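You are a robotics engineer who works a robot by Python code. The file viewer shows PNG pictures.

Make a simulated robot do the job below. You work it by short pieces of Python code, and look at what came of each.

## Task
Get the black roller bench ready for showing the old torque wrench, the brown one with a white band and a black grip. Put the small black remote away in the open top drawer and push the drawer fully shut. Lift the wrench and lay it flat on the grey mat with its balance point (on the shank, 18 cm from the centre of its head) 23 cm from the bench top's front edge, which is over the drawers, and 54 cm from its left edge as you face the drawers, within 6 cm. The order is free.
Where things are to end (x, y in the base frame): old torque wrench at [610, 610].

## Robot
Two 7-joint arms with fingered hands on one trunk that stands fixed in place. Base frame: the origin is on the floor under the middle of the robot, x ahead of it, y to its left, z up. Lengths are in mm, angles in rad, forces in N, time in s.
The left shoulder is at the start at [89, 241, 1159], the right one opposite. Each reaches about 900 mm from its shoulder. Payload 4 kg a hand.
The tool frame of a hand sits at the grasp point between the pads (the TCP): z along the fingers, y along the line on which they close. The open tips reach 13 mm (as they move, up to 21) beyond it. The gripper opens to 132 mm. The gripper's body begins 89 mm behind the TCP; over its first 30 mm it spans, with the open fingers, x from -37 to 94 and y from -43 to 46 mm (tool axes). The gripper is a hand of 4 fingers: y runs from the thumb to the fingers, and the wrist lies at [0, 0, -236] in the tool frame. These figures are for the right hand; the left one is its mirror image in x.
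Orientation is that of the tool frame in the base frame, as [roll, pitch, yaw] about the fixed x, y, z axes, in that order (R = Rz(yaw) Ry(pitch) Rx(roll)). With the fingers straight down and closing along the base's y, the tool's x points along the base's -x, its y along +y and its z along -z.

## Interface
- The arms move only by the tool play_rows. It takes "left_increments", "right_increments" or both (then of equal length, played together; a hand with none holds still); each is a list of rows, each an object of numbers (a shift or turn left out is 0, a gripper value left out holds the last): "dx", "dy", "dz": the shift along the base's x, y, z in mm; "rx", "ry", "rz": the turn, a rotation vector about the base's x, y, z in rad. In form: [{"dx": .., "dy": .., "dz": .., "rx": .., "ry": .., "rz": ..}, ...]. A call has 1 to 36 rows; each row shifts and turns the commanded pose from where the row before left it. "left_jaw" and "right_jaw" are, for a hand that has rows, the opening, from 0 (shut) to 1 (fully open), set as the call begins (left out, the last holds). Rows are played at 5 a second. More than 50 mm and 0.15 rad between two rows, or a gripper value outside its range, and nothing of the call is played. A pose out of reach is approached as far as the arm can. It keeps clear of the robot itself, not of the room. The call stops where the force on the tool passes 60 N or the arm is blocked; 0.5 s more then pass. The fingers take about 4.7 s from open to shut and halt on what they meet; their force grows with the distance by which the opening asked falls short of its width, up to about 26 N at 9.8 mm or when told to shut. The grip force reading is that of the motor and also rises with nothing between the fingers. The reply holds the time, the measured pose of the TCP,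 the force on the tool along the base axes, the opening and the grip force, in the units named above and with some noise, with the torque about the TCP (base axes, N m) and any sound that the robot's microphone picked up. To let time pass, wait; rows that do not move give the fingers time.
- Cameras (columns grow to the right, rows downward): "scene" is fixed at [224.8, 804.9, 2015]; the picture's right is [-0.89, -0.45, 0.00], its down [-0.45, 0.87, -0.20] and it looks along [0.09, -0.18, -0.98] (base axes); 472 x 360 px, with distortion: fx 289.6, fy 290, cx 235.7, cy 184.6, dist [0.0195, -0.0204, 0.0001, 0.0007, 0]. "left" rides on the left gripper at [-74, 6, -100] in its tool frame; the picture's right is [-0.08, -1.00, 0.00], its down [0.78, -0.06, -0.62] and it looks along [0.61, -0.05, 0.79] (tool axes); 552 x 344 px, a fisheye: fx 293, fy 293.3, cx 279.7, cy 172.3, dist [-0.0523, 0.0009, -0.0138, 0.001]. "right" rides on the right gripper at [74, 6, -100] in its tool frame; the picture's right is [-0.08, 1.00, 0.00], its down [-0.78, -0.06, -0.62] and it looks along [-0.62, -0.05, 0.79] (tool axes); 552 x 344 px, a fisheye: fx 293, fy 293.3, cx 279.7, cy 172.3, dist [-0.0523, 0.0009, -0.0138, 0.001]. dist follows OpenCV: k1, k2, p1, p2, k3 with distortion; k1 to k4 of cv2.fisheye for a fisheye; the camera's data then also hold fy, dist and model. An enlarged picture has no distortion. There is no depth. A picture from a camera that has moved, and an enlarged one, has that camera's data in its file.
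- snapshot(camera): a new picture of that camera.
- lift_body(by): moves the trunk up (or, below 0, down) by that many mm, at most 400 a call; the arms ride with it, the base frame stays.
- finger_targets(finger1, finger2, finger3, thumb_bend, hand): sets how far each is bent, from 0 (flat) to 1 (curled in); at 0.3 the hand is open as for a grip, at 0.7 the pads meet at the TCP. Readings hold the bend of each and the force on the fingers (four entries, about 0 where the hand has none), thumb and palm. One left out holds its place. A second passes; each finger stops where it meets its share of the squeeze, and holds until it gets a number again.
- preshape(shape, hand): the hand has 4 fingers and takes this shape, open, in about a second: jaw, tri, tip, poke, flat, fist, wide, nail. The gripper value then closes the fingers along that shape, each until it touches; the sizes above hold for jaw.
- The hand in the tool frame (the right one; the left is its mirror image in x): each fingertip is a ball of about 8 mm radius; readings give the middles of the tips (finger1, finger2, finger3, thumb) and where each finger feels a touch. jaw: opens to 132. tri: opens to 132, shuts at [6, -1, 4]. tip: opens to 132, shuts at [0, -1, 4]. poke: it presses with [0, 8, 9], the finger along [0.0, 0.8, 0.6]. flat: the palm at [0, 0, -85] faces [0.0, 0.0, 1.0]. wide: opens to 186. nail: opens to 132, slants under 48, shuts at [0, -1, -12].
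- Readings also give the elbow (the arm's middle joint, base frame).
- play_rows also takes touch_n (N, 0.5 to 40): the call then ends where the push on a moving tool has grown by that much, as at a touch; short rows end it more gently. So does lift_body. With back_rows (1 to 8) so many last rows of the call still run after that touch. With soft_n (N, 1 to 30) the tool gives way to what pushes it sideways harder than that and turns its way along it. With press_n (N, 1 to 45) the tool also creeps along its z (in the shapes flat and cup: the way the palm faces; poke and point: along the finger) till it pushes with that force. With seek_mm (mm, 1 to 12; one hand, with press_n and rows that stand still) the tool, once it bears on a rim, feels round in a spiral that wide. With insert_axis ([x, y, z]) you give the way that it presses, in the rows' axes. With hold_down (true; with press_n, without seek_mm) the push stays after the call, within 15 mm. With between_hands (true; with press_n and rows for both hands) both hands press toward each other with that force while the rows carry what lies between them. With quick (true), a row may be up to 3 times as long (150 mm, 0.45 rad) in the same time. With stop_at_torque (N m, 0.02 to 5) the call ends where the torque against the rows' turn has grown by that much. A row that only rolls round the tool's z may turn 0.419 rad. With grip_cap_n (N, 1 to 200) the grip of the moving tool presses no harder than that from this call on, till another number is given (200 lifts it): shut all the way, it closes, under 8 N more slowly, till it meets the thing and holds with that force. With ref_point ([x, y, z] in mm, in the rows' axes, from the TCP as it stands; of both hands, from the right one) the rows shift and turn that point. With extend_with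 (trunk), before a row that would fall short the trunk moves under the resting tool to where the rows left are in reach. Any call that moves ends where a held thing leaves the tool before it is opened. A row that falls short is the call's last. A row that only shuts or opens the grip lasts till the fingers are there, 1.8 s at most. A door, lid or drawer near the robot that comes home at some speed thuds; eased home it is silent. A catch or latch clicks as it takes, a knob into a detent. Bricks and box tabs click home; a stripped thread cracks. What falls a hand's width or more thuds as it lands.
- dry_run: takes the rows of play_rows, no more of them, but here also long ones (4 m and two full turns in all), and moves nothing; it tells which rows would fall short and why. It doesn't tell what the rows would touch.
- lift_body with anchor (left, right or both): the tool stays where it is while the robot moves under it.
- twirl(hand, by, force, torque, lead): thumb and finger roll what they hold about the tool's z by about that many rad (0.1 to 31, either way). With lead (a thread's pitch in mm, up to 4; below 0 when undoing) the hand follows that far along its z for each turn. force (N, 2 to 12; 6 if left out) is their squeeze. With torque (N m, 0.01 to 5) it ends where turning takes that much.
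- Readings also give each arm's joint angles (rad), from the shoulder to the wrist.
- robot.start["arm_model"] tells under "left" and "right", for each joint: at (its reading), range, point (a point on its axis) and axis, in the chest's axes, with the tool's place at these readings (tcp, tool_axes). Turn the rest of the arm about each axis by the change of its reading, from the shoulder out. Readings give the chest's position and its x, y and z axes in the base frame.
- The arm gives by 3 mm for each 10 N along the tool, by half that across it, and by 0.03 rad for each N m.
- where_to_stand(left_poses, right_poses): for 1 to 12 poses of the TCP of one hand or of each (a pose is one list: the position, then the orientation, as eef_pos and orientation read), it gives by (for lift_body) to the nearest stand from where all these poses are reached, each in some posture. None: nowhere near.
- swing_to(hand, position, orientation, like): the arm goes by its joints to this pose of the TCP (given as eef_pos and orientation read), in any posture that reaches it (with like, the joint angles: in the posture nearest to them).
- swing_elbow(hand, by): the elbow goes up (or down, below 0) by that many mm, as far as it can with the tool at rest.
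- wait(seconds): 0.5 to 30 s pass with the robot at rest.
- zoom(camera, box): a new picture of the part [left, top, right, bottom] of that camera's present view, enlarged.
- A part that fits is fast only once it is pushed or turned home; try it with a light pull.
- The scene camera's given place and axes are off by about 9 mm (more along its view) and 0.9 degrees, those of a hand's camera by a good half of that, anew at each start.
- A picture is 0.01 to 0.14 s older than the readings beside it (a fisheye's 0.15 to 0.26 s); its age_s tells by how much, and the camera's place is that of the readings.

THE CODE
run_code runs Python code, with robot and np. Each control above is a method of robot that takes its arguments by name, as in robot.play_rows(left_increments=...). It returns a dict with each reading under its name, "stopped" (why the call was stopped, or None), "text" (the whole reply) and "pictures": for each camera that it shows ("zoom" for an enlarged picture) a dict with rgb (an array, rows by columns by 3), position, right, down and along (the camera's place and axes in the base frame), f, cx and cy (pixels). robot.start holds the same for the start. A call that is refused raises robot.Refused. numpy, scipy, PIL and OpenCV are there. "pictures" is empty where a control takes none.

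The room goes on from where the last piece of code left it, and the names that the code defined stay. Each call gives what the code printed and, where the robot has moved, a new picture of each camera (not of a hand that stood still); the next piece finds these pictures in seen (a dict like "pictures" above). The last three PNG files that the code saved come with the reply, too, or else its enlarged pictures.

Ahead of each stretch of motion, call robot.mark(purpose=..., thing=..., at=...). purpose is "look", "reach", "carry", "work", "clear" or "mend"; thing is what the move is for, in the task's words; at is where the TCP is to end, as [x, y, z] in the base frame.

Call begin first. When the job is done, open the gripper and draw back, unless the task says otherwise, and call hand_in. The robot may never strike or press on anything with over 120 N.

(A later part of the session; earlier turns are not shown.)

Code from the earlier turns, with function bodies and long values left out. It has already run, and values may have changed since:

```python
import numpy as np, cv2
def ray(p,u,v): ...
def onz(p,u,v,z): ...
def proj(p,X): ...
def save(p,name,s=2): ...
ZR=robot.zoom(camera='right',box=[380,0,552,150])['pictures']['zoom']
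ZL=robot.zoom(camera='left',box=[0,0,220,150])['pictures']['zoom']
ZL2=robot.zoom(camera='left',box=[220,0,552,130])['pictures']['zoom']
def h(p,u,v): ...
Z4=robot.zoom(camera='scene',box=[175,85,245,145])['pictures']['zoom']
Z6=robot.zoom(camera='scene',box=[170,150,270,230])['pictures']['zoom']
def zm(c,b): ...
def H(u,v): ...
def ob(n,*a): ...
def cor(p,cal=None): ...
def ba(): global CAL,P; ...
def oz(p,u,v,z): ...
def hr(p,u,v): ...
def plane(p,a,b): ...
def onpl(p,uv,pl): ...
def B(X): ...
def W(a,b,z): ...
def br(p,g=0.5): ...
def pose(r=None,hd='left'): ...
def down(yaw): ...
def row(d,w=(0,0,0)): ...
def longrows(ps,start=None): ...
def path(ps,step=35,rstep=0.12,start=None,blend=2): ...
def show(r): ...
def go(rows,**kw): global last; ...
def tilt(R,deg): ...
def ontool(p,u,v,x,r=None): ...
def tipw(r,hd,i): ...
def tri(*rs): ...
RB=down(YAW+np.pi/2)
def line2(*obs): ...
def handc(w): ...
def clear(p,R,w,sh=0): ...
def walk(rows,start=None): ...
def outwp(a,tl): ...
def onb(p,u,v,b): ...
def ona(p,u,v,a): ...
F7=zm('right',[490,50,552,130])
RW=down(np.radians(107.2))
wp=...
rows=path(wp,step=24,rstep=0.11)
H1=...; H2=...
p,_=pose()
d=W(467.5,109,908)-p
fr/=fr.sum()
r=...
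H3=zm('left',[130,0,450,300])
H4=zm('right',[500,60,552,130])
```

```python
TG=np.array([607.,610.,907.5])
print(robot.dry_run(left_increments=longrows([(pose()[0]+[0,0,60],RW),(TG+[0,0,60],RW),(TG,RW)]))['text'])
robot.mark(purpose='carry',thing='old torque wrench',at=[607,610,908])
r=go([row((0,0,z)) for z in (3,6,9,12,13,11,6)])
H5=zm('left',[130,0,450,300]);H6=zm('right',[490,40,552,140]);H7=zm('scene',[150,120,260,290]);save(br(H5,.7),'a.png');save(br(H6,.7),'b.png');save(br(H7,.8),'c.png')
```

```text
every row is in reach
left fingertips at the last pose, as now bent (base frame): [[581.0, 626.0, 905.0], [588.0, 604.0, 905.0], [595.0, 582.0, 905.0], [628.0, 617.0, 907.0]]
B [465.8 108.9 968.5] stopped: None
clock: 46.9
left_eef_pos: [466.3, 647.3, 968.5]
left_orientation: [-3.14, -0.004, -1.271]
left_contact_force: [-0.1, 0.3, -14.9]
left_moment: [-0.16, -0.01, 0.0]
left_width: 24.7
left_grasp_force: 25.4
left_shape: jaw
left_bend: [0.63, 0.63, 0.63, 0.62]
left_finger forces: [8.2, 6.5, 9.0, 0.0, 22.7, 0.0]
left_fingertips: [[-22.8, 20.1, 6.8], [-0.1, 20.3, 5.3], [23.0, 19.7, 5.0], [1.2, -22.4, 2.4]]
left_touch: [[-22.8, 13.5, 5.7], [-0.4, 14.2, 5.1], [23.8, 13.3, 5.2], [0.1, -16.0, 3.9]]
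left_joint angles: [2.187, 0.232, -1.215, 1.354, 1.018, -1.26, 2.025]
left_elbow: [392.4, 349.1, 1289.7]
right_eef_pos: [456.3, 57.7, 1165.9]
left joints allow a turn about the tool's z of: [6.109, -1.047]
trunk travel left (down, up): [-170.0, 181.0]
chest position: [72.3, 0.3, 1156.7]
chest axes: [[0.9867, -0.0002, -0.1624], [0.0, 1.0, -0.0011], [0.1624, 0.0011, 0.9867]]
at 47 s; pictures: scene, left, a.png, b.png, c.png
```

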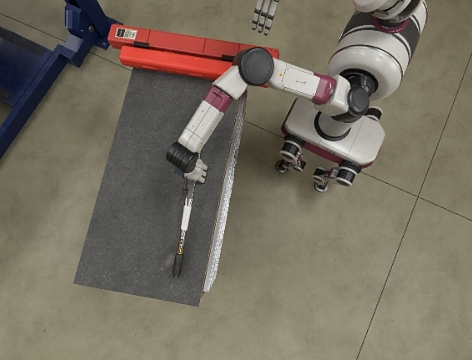

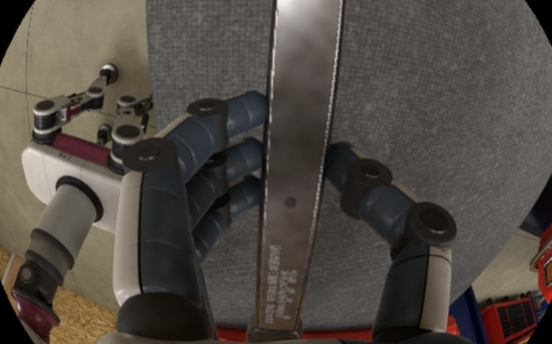

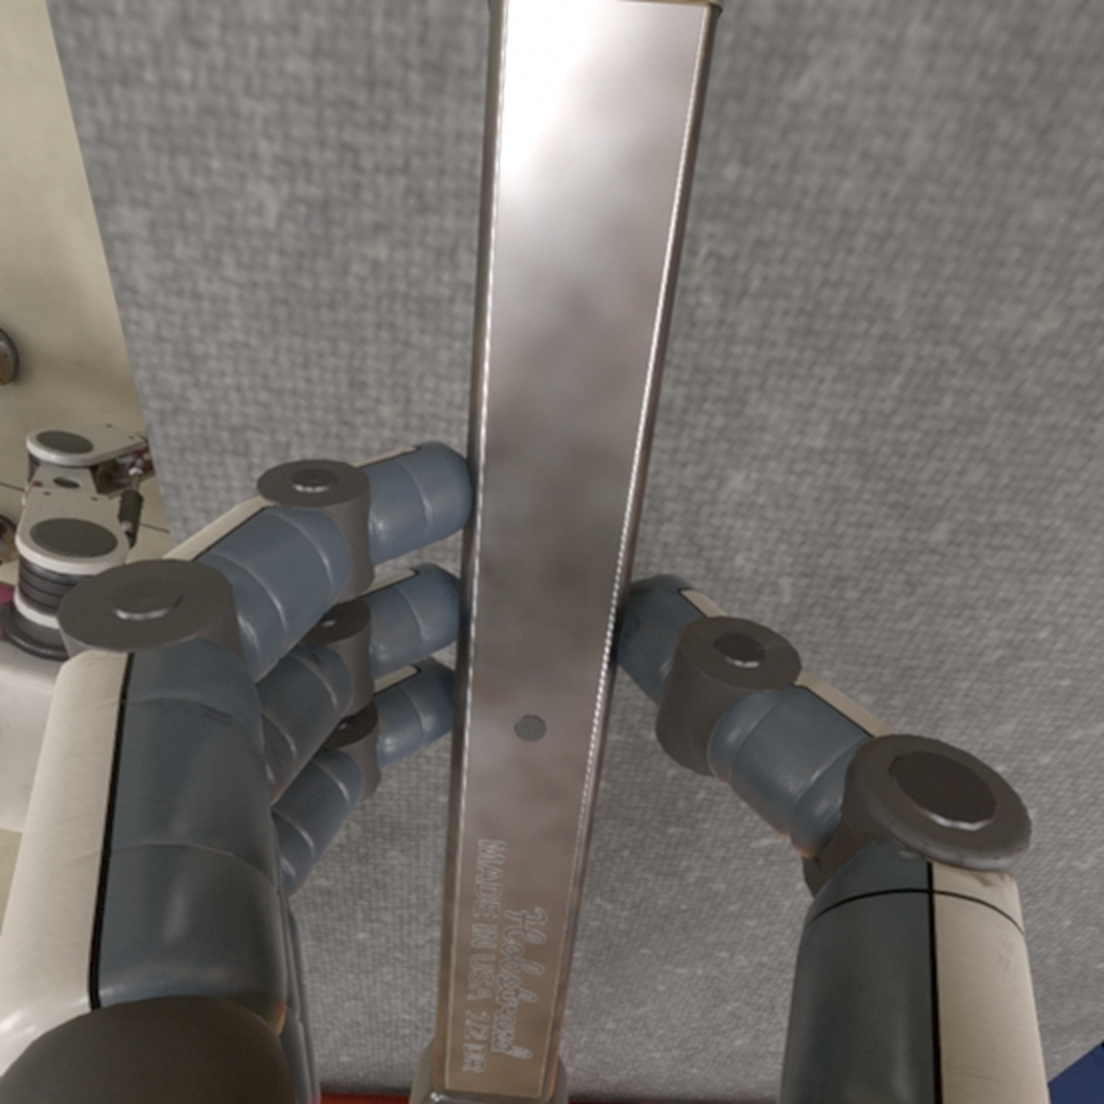

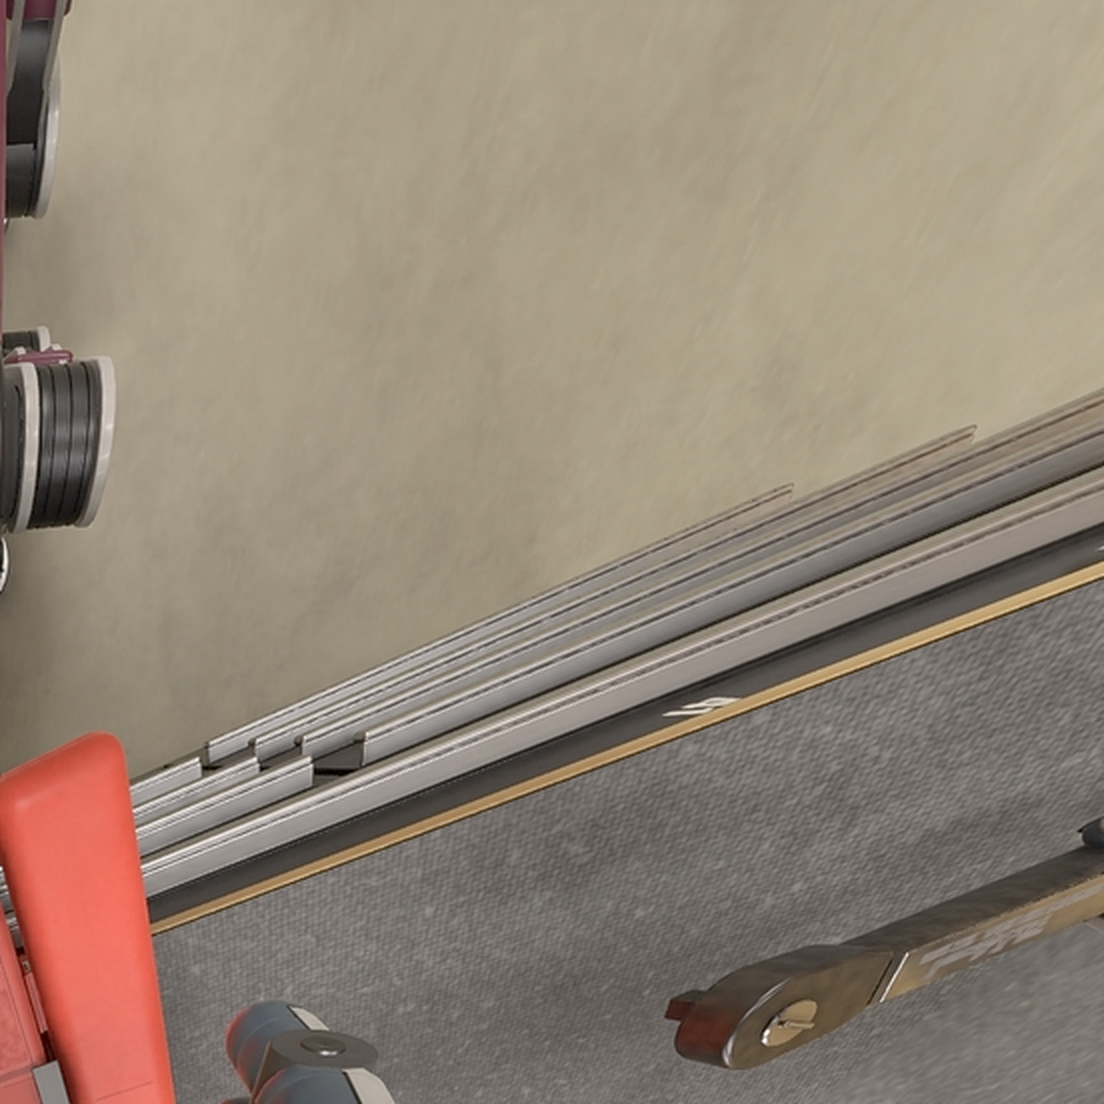

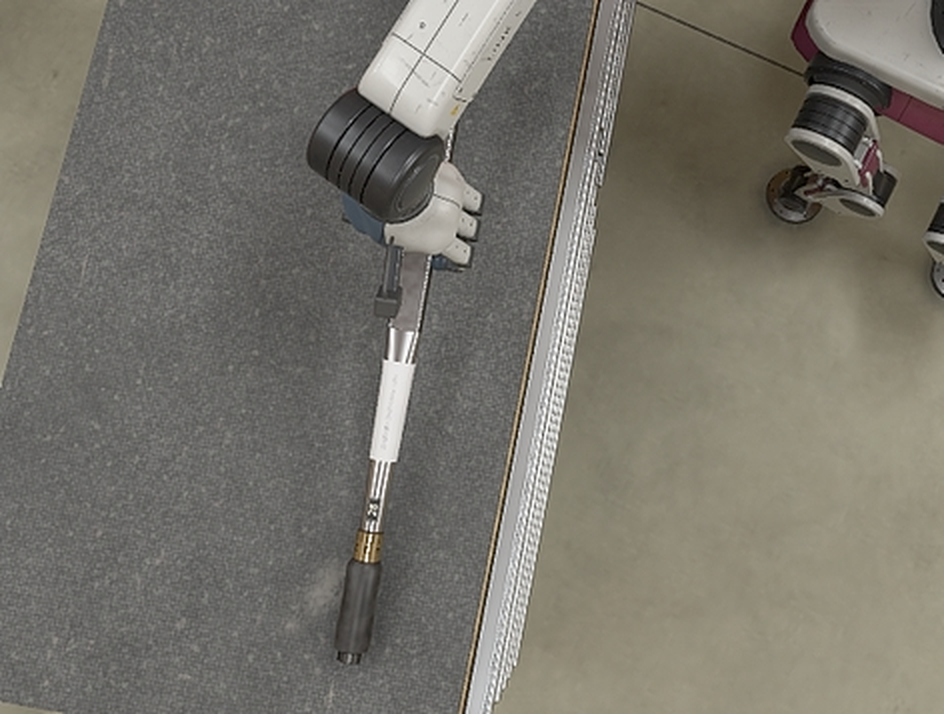

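```python
print('head',onb(H6,790,1023,110.5),'before',onb(H4,327,671,110.5))
print('neck',onb(H6,895,977,110),'before',onb(H4,570,588,110))
print('neck tri',B(tri(hr(H6,895,977),hr(H5,493,1093))[0]),'before',B(tri(hr(H4,570,588),hr(H3,495,1033))[0]))
print('shank end',ona(H5,603,3,382),'before',ona(H1,596,22,382),'dot',ona(H5,530,728,483),'before',ona(H3,531,736,484.6))
print('end',ona(H7,349,664,86),ona(H2,347,670,84), B(oz(H2,347,670,895)))
H8=zm('left',[150,0,460,120]);H9=zm('left',[0,0,330,100]);H10=zm('scene',[160,240,205,290]);H11=zm('right',[400,60,552,344])
save(br(H9,.7),'a.png');save(br(H10,.7),'b.png');save(br(H11,.8),'c.png')
```

```text
head [ 640.7  110.5 1006.1] before [647.7 110.5 919.2]
neck [589.8 110.  994.4] before [596.8 110.  916.1]
neck tri [594.3 108.1 997.9] before [601.2 108.1 920.2]
shank end [382.  105.6 960.5] before [382.  107.7 920.6] dot [483.  107.2 978.3] before [484.6 106.7 919.5]
end [ 86.  106.9 866. ] [ 84.  103.7 889.9] [ 84.7 102.9 895. ]
at 47 s; pictures: a.png, b.png, c.png
```

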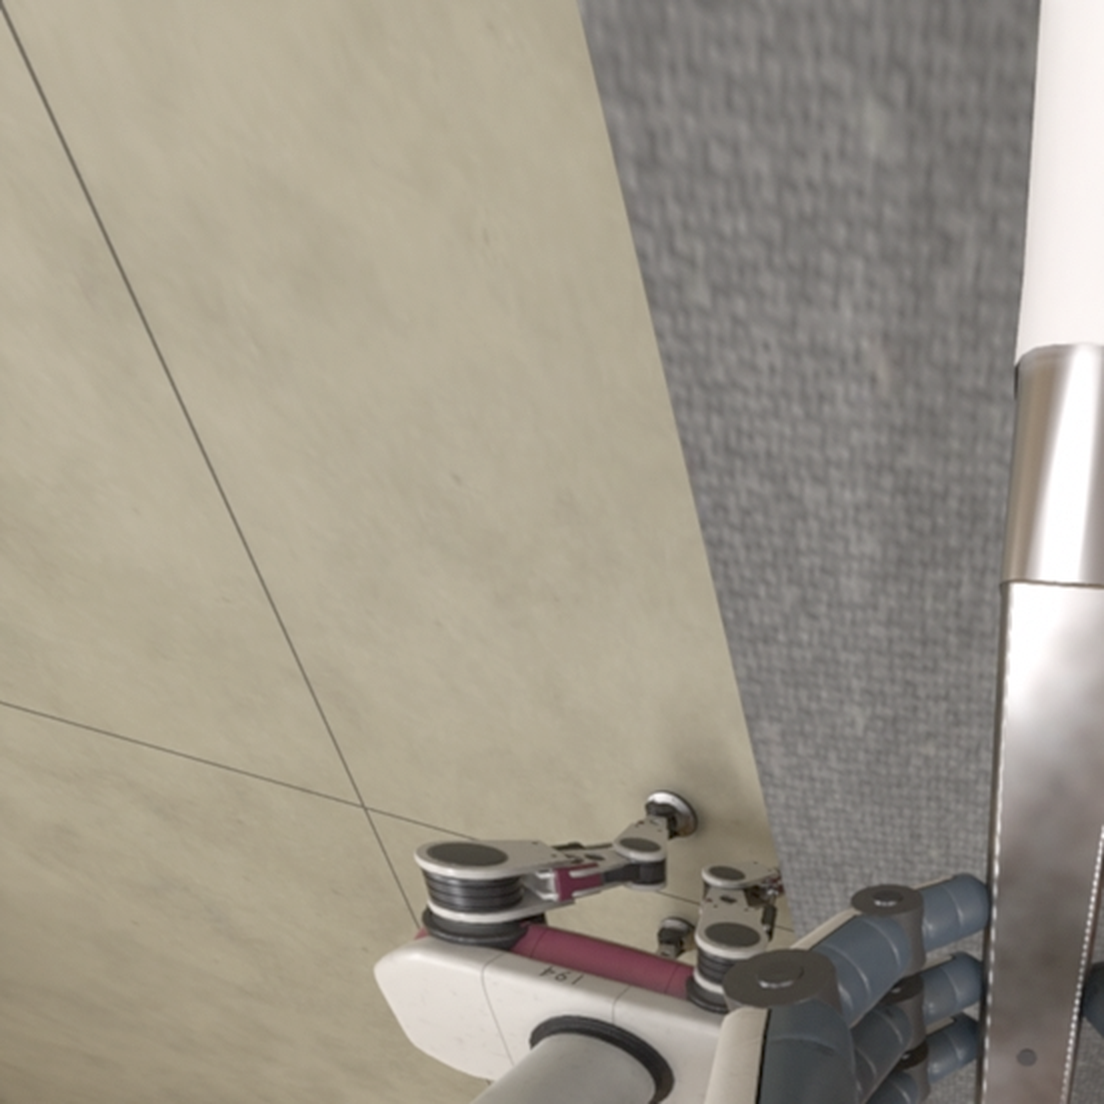

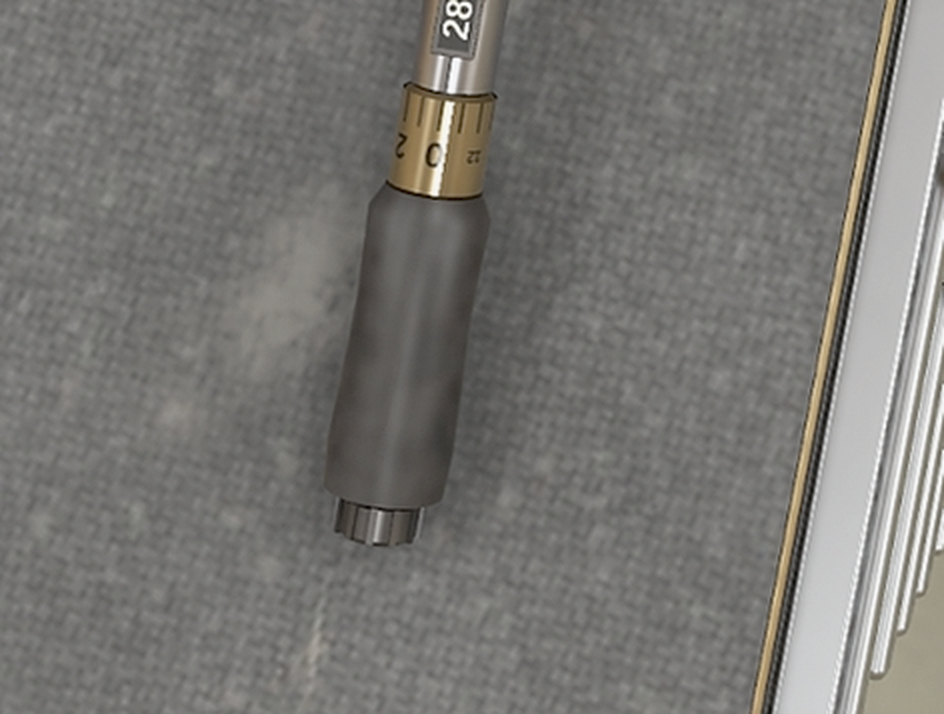

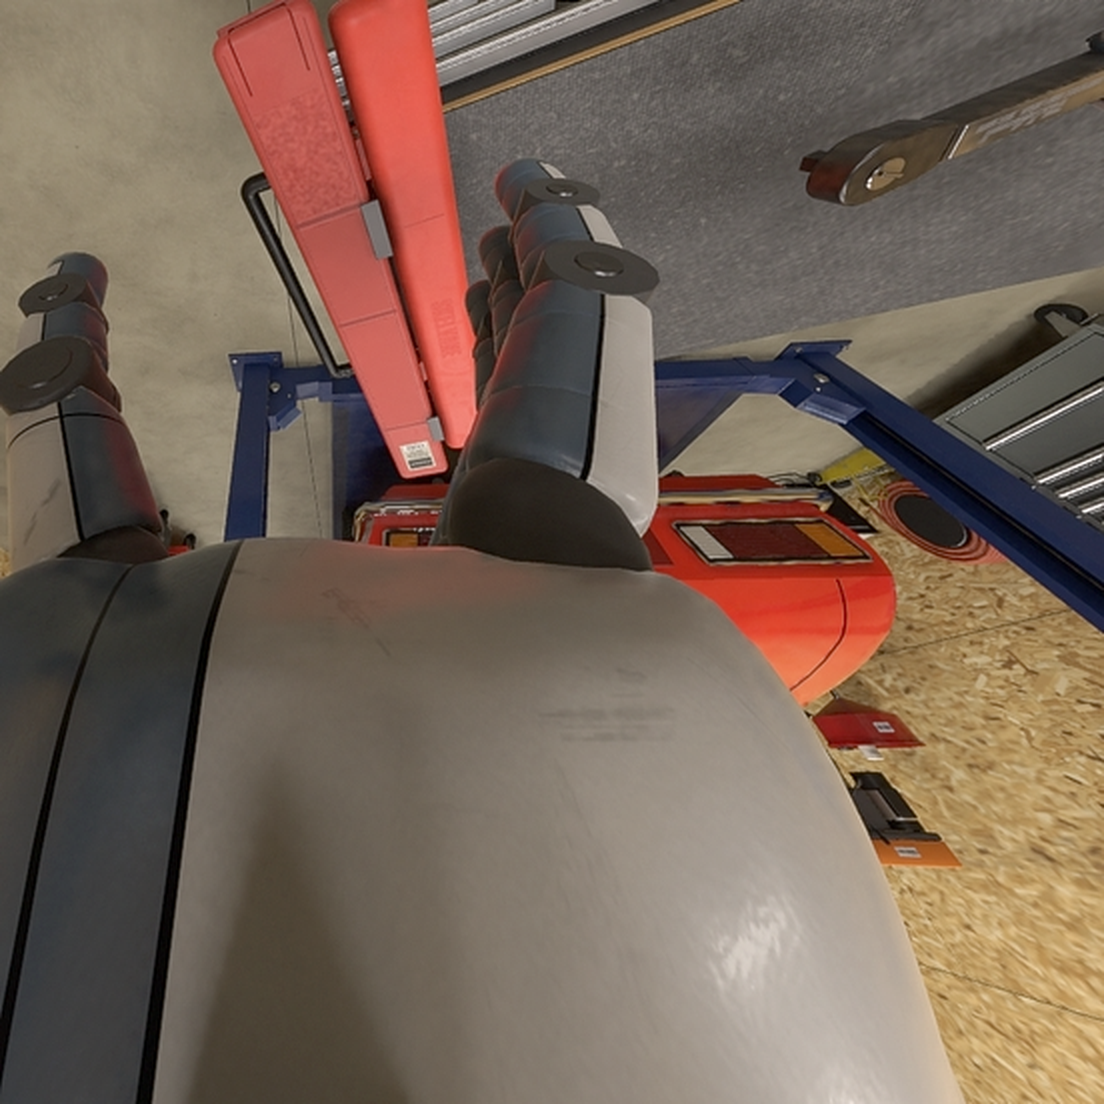

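```python
robot.mark(purpose='mend',thing='old torque wrench',at=[round(float(v)) for v in W(451.5,108,906)])
r=go([row((0,0,-5))]*10+[row((0,0,-2.5))]*5,touch_n=10)
H12=zm('left',[130,0,450,300]);H13=zm('right',[500,60,552,130]);save(br(H12,.7),'a.png');save(br(H13,.7),'b.png')
```

```text
B [466.6 108.3 911.9] stopped: stopped in row 15 (left hand): the force on the tool changed by as much as was asked; the commanded pose now lies on the row's line, as far along as the tool got
clock: 50.6
left_eef_pos: [466.0, 646.4, 911.9]
left_orientation: [3.141, 0.001, -1.272]
left_contact_force: [-3.2, 0.4, -10.3]
left_moment: [0.11, 0.12, 0.04]
left_width: 24.7
left_grasp_force: 26.7
left_shape: jaw
left_bend: [0.63, 0.63, 0.63, 0.62]
left_finger forces: [10.5, 7.2, 8.6, 0.0, 22.7, 0.1]
left_fingertips: [[-23.2, 18.4, 5.5], [-0.1, 20.3, 5.3], [22.6, 20.2, 6.5], [1.2, -22.4, 2.4]]
left_touch: [[-23.3, 13.8, 4.9], [0.0, 14.7, 4.8], [22.6, 15.2, 4.7], [0.6, -16.2, 4.2]]
left_joint angles: [2.112, 0.258, -1.129, 1.367, 1.059, -1.157, 2.011]
left_elbow: [398.4, 353.7, 1262.8]
right_eef_pos: [456.0, 57.4, 1165.5]
left joints allow a turn about the tool's z of: [6.109, -1.047]
trunk travel left (down, up): [-169.0, 182.0]
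chest position: [71.9, -0.1, 1156.7]
chest axes: [[0.9868, -0.0001, -0.162], [0.0, 1.0, -0.0008], [0.162, 0.0007, 0.9868]]
stopped in row 15 (left hand): the force on the tool changed by as much as was asked; the commanded pose now lies on the row's line, as far along as the tool got
at 51 s; pictures: scene, left, a.png, b.png
```

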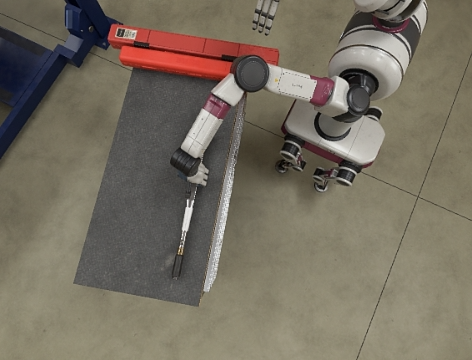

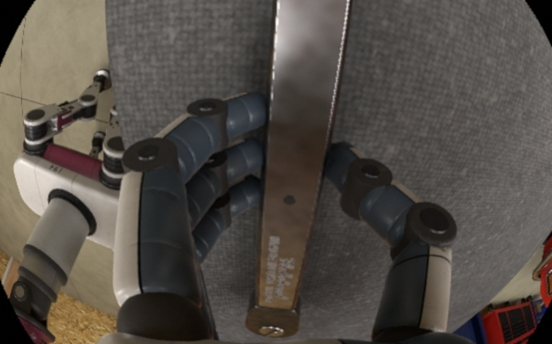

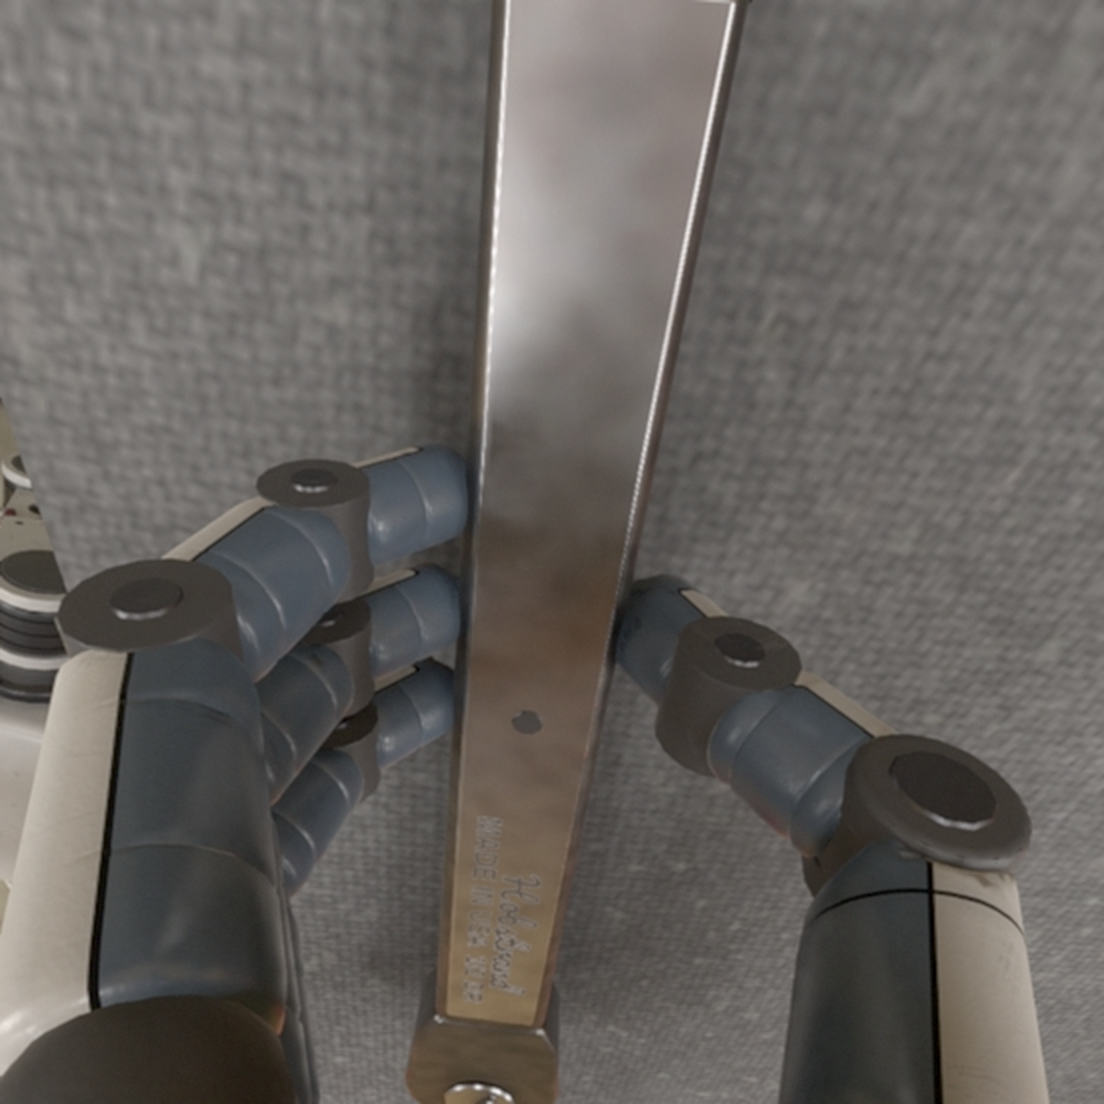

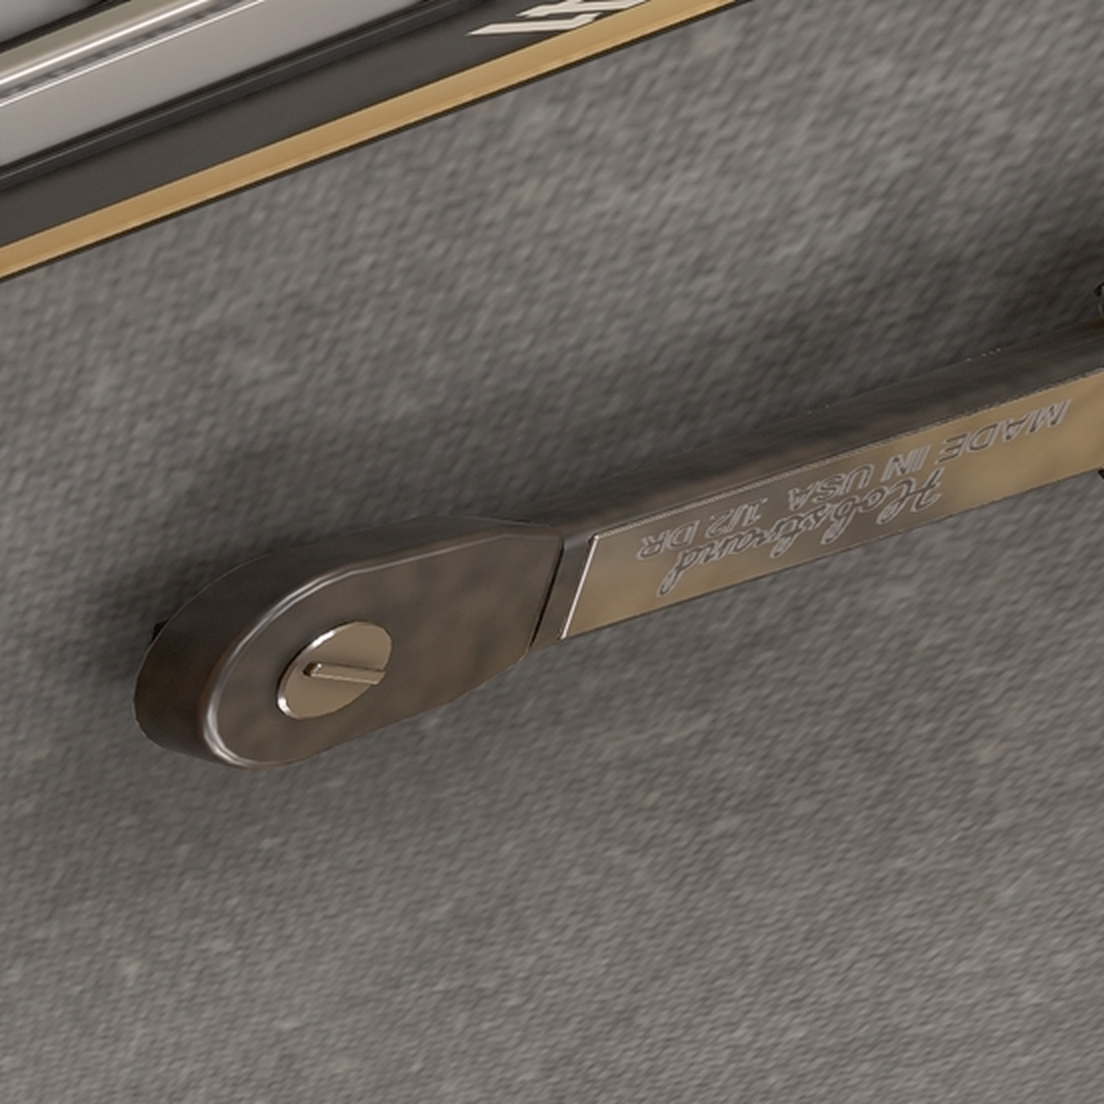

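```python
p,_=pose()
d=W(451,108.3,906)-p-[0,0,-3]
r=go([row((0,0,-2)),row((0,0,-1)),row(d*0.2),row(d*0.5),row(d*0.3)],left_jaw=44/132)
H14=zm('left',[130,0,450,300]);save(br(H14,.7),'a.png')
if r['stopped'] is None and max(r['left_finger forces'])<1:
    r=go([row((0,0,0))]*4,left_jaw=0.0)
H15=zm('left',[130,0,450,300]);H16=zm('right',[500,60,552,130]);save(br(H15,.7),'b.png');save(br(H16,.7),'c.png')
```

```text
B [450.9 108.6 904.5] stopped: None
clock: 52.1
left_eef_pos: [461.8, 661.5, 904.5]
left_orientation: [-3.139, -0.005, -1.272]
left_contact_force: [0.1, 0.1, -0.6]
left_moment: [0.03, 0.01, 0.01]
left_width: 44.6
left_grasp_force: 0.1
left_shape: jaw
left_bend: [0.56, 0.57, 0.57, 0.56]
left_finger forces: [0.0, 0.1, 0.1, 0.0, 0.0, 0.0]
left_fingertips: [[-22.8, 29.9, 6.0], [0.2, 29.8, 5.1], [22.9, 29.7, 4.4], [-0.3, -32.4, 3.9]]
left_joint angles: [2.096, 0.309, -1.121, 1.318, 1.056, -1.157, 2.005]
left_elbow: [390.5, 371.5, 1253.5]
right_eef_pos: [456.5, 57.3, 1165.8]
left joints allow a turn about the tool's z of: [6.109, -1.047]
trunk travel left (down, up): [-169.0, 182.0]
chest position: [72.6, -0.2, 1158.0]
chest axes: [[0.9869, 0.0, -0.1615], [0.0, 1.0, 0.0001], [0.1615, -0.0001, 0.9869]]
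B [453.  109.  905.8] stopped: None
clock: 54.0
left_eef_pos: [462.8, 659.6, 905.8]
left_orientation: [-3.139, -0.005, -1.272]
left_contact_force: [1.8, 0.2, -0.3]
left_mean force: [0.76, -0.01, 0.13]
left_moment: [0.0, 0.0, 0.01]
left_width: 25.3
left_grasp_force: 26.0
left_shape: jaw
left_bend: [0.64, 0.64, 0.64, 0.61]
left_finger forces: [8.5, 8.3, 8.3, 0.1, 26.6, 0.0]
left_fingertips: [[-23.1, 18.1, 5.6], [0.0, 17.6, 5.1], [22.9, 19.1, 5.2], [-0.6, -22.6, 3.3]]
left_touch: [[-23.0, 12.9, 5.8], [0.3, 12.8, 4.7], [22.7, 12.5, 3.5], [-0.6, -17.6, 2.9]]
left_joint angles: [2.096, 0.309, -1.121, 1.316, 1.056, -1.157, 2.005]
left_elbow: [394.8, 370.6, 1256.5]
right_eef_pos: [456.7, 57.5, 1165.9]
left joints allow a turn about the tool's z of: [6.109, -1.047]
trunk travel left (down, up): [-169.0, 182.0]
chest position: [72.8, 0.0, 1158.0]
chest axes: [[0.9868, 0.0, -0.1618], [0.0, 1.0, -0.0001], [0.1618, 0.0001, 0.9868]]
at 54 s; pictures: scene, left, a.png, b.png, c.png
```

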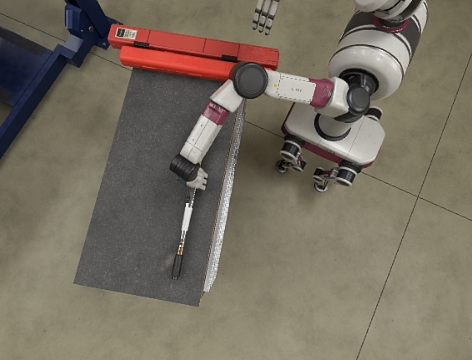

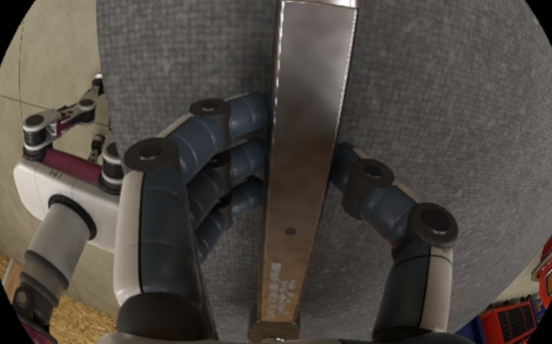

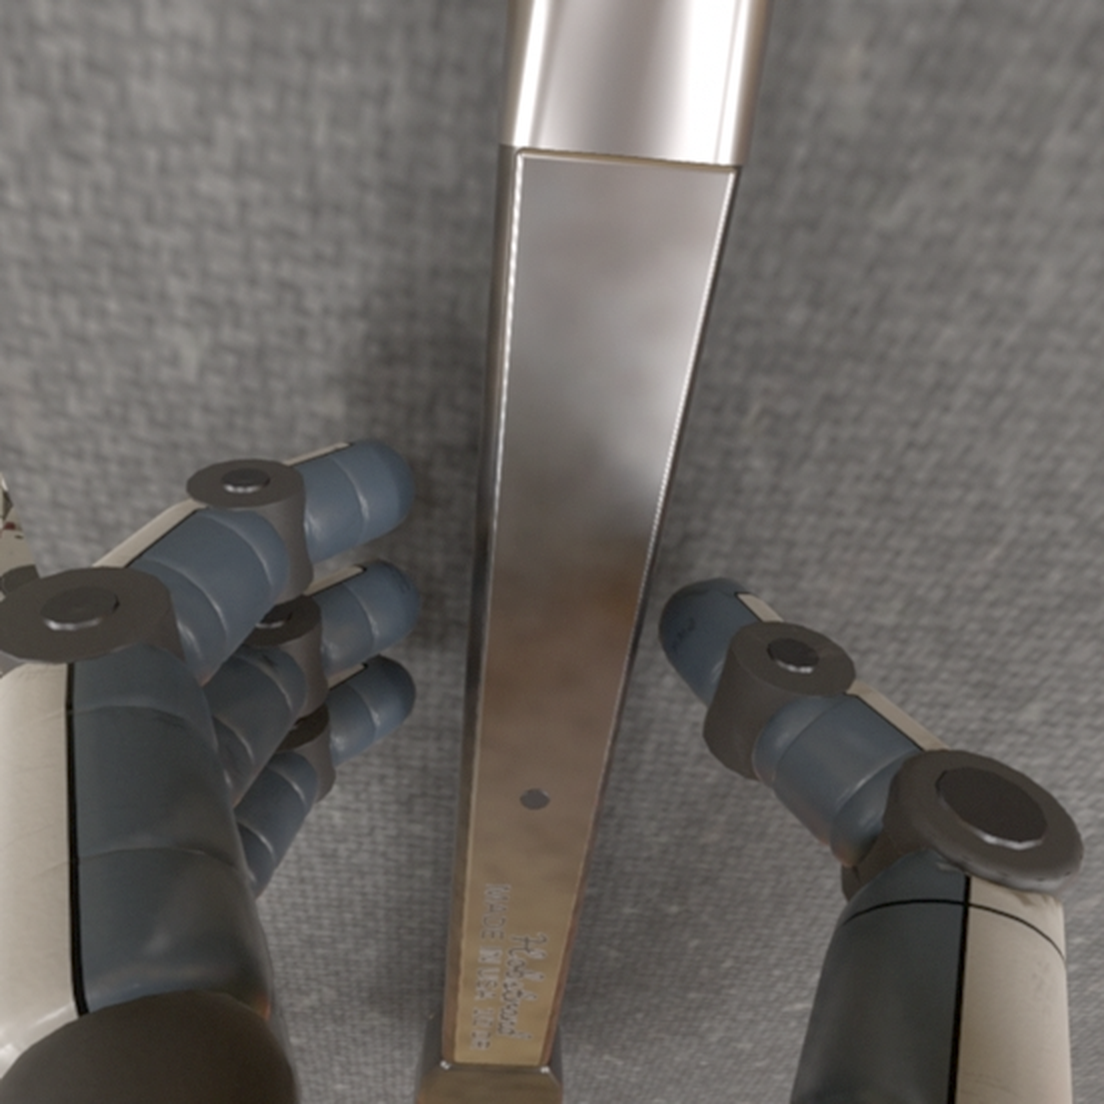

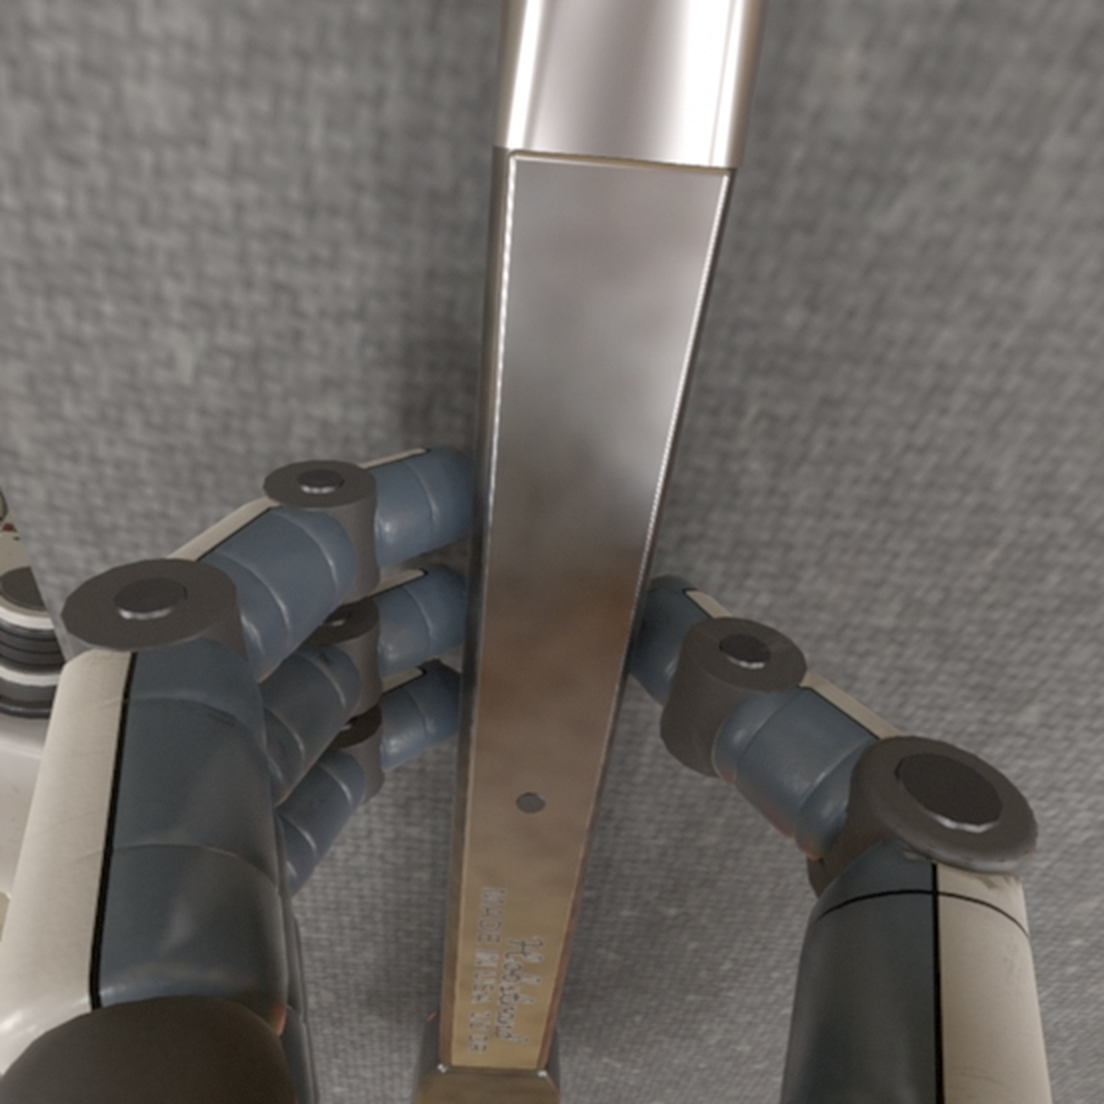

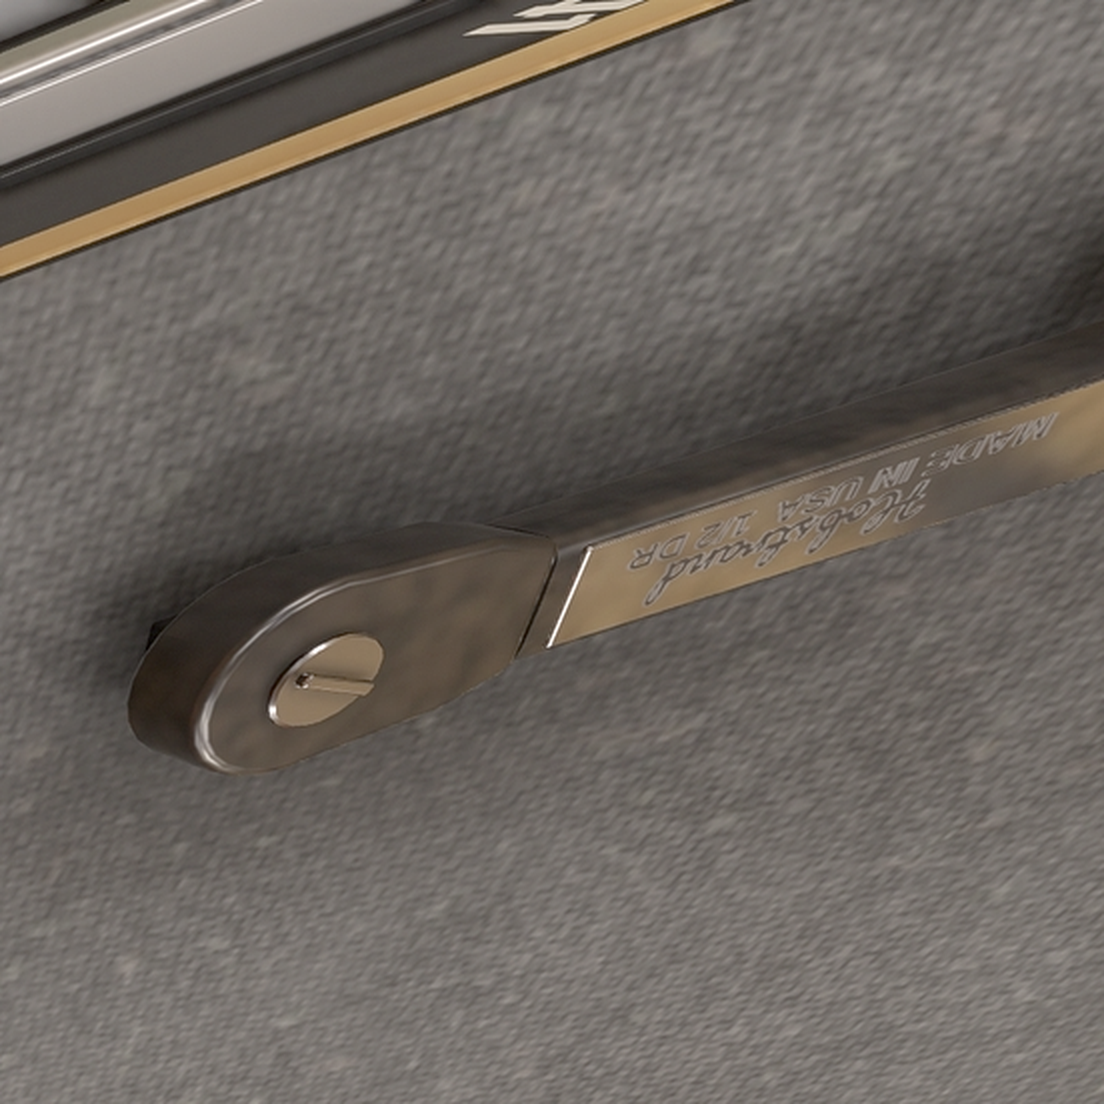

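```python
robot.mark(purpose='carry',thing='old torque wrench',at=[606,614,908])
r=go([row((0,0,z)) for z in (3,6,9,12,13,11,6)])
H17=zm('left',[130,0,450,300]);H18=zm('right',[490,40,552,140]);H19=zm('scene',[150,120,260,290]);save(br(H17,.7),'a.png');save(br(H18,.7),'b.png');save(br(H19,.8),'c.png')
```

```text
B [450.4 108.  966.5] stopped: None
clock: 56.5
left_eef_pos: [461.1, 661.8, 966.5]
left_orientation: [-3.136, 0.0, -1.273]
left_contact_force: [0.5, -0.6, -13.9]
left_moment: [-0.21, 0.0, -0.04]
left_width: 24.8
left_grasp_force: 25.5
left_shape: jaw
left_bend: [0.64, 0.64, 0.64, 0.61]
left_finger forces: [7.8, 7.9, 8.4, 0.1, 23.8, 0.0]
left_fingertips: [[-23.1, 18.1, 5.6], [-0.1, 19.7, 5.1], [22.9, 19.1, 5.2], [-0.6, -22.6, 3.3]]
left_touch: [[-23.2, 12.5, 4.0], [0.6, 13.2, 4.6], [23.6, 13.0, 4.0], [-0.7, -17.3, 2.8]]
left_joint angles: [2.19, 0.272, -1.204, 1.321, 0.998, -1.246, 2.025]
left_elbow: [385.1, 357.6, 1288.8]
right_eef_pos: [457.1, 58.6, 1166.6]
left joints allow a turn about the tool's z of: [6.109, -1.047]
trunk travel left (down, up): [-169.0, 182.0]
chest position: [72.1, 0.7, 1156.5]
chest axes: [[0.9867, -0.0001, -0.1624], [0.0, 1.0, -0.0011], [0.1624, 0.0011, 0.9867]]
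at 57 s; pictures: scene, left, a.png, b.png, c.png
```

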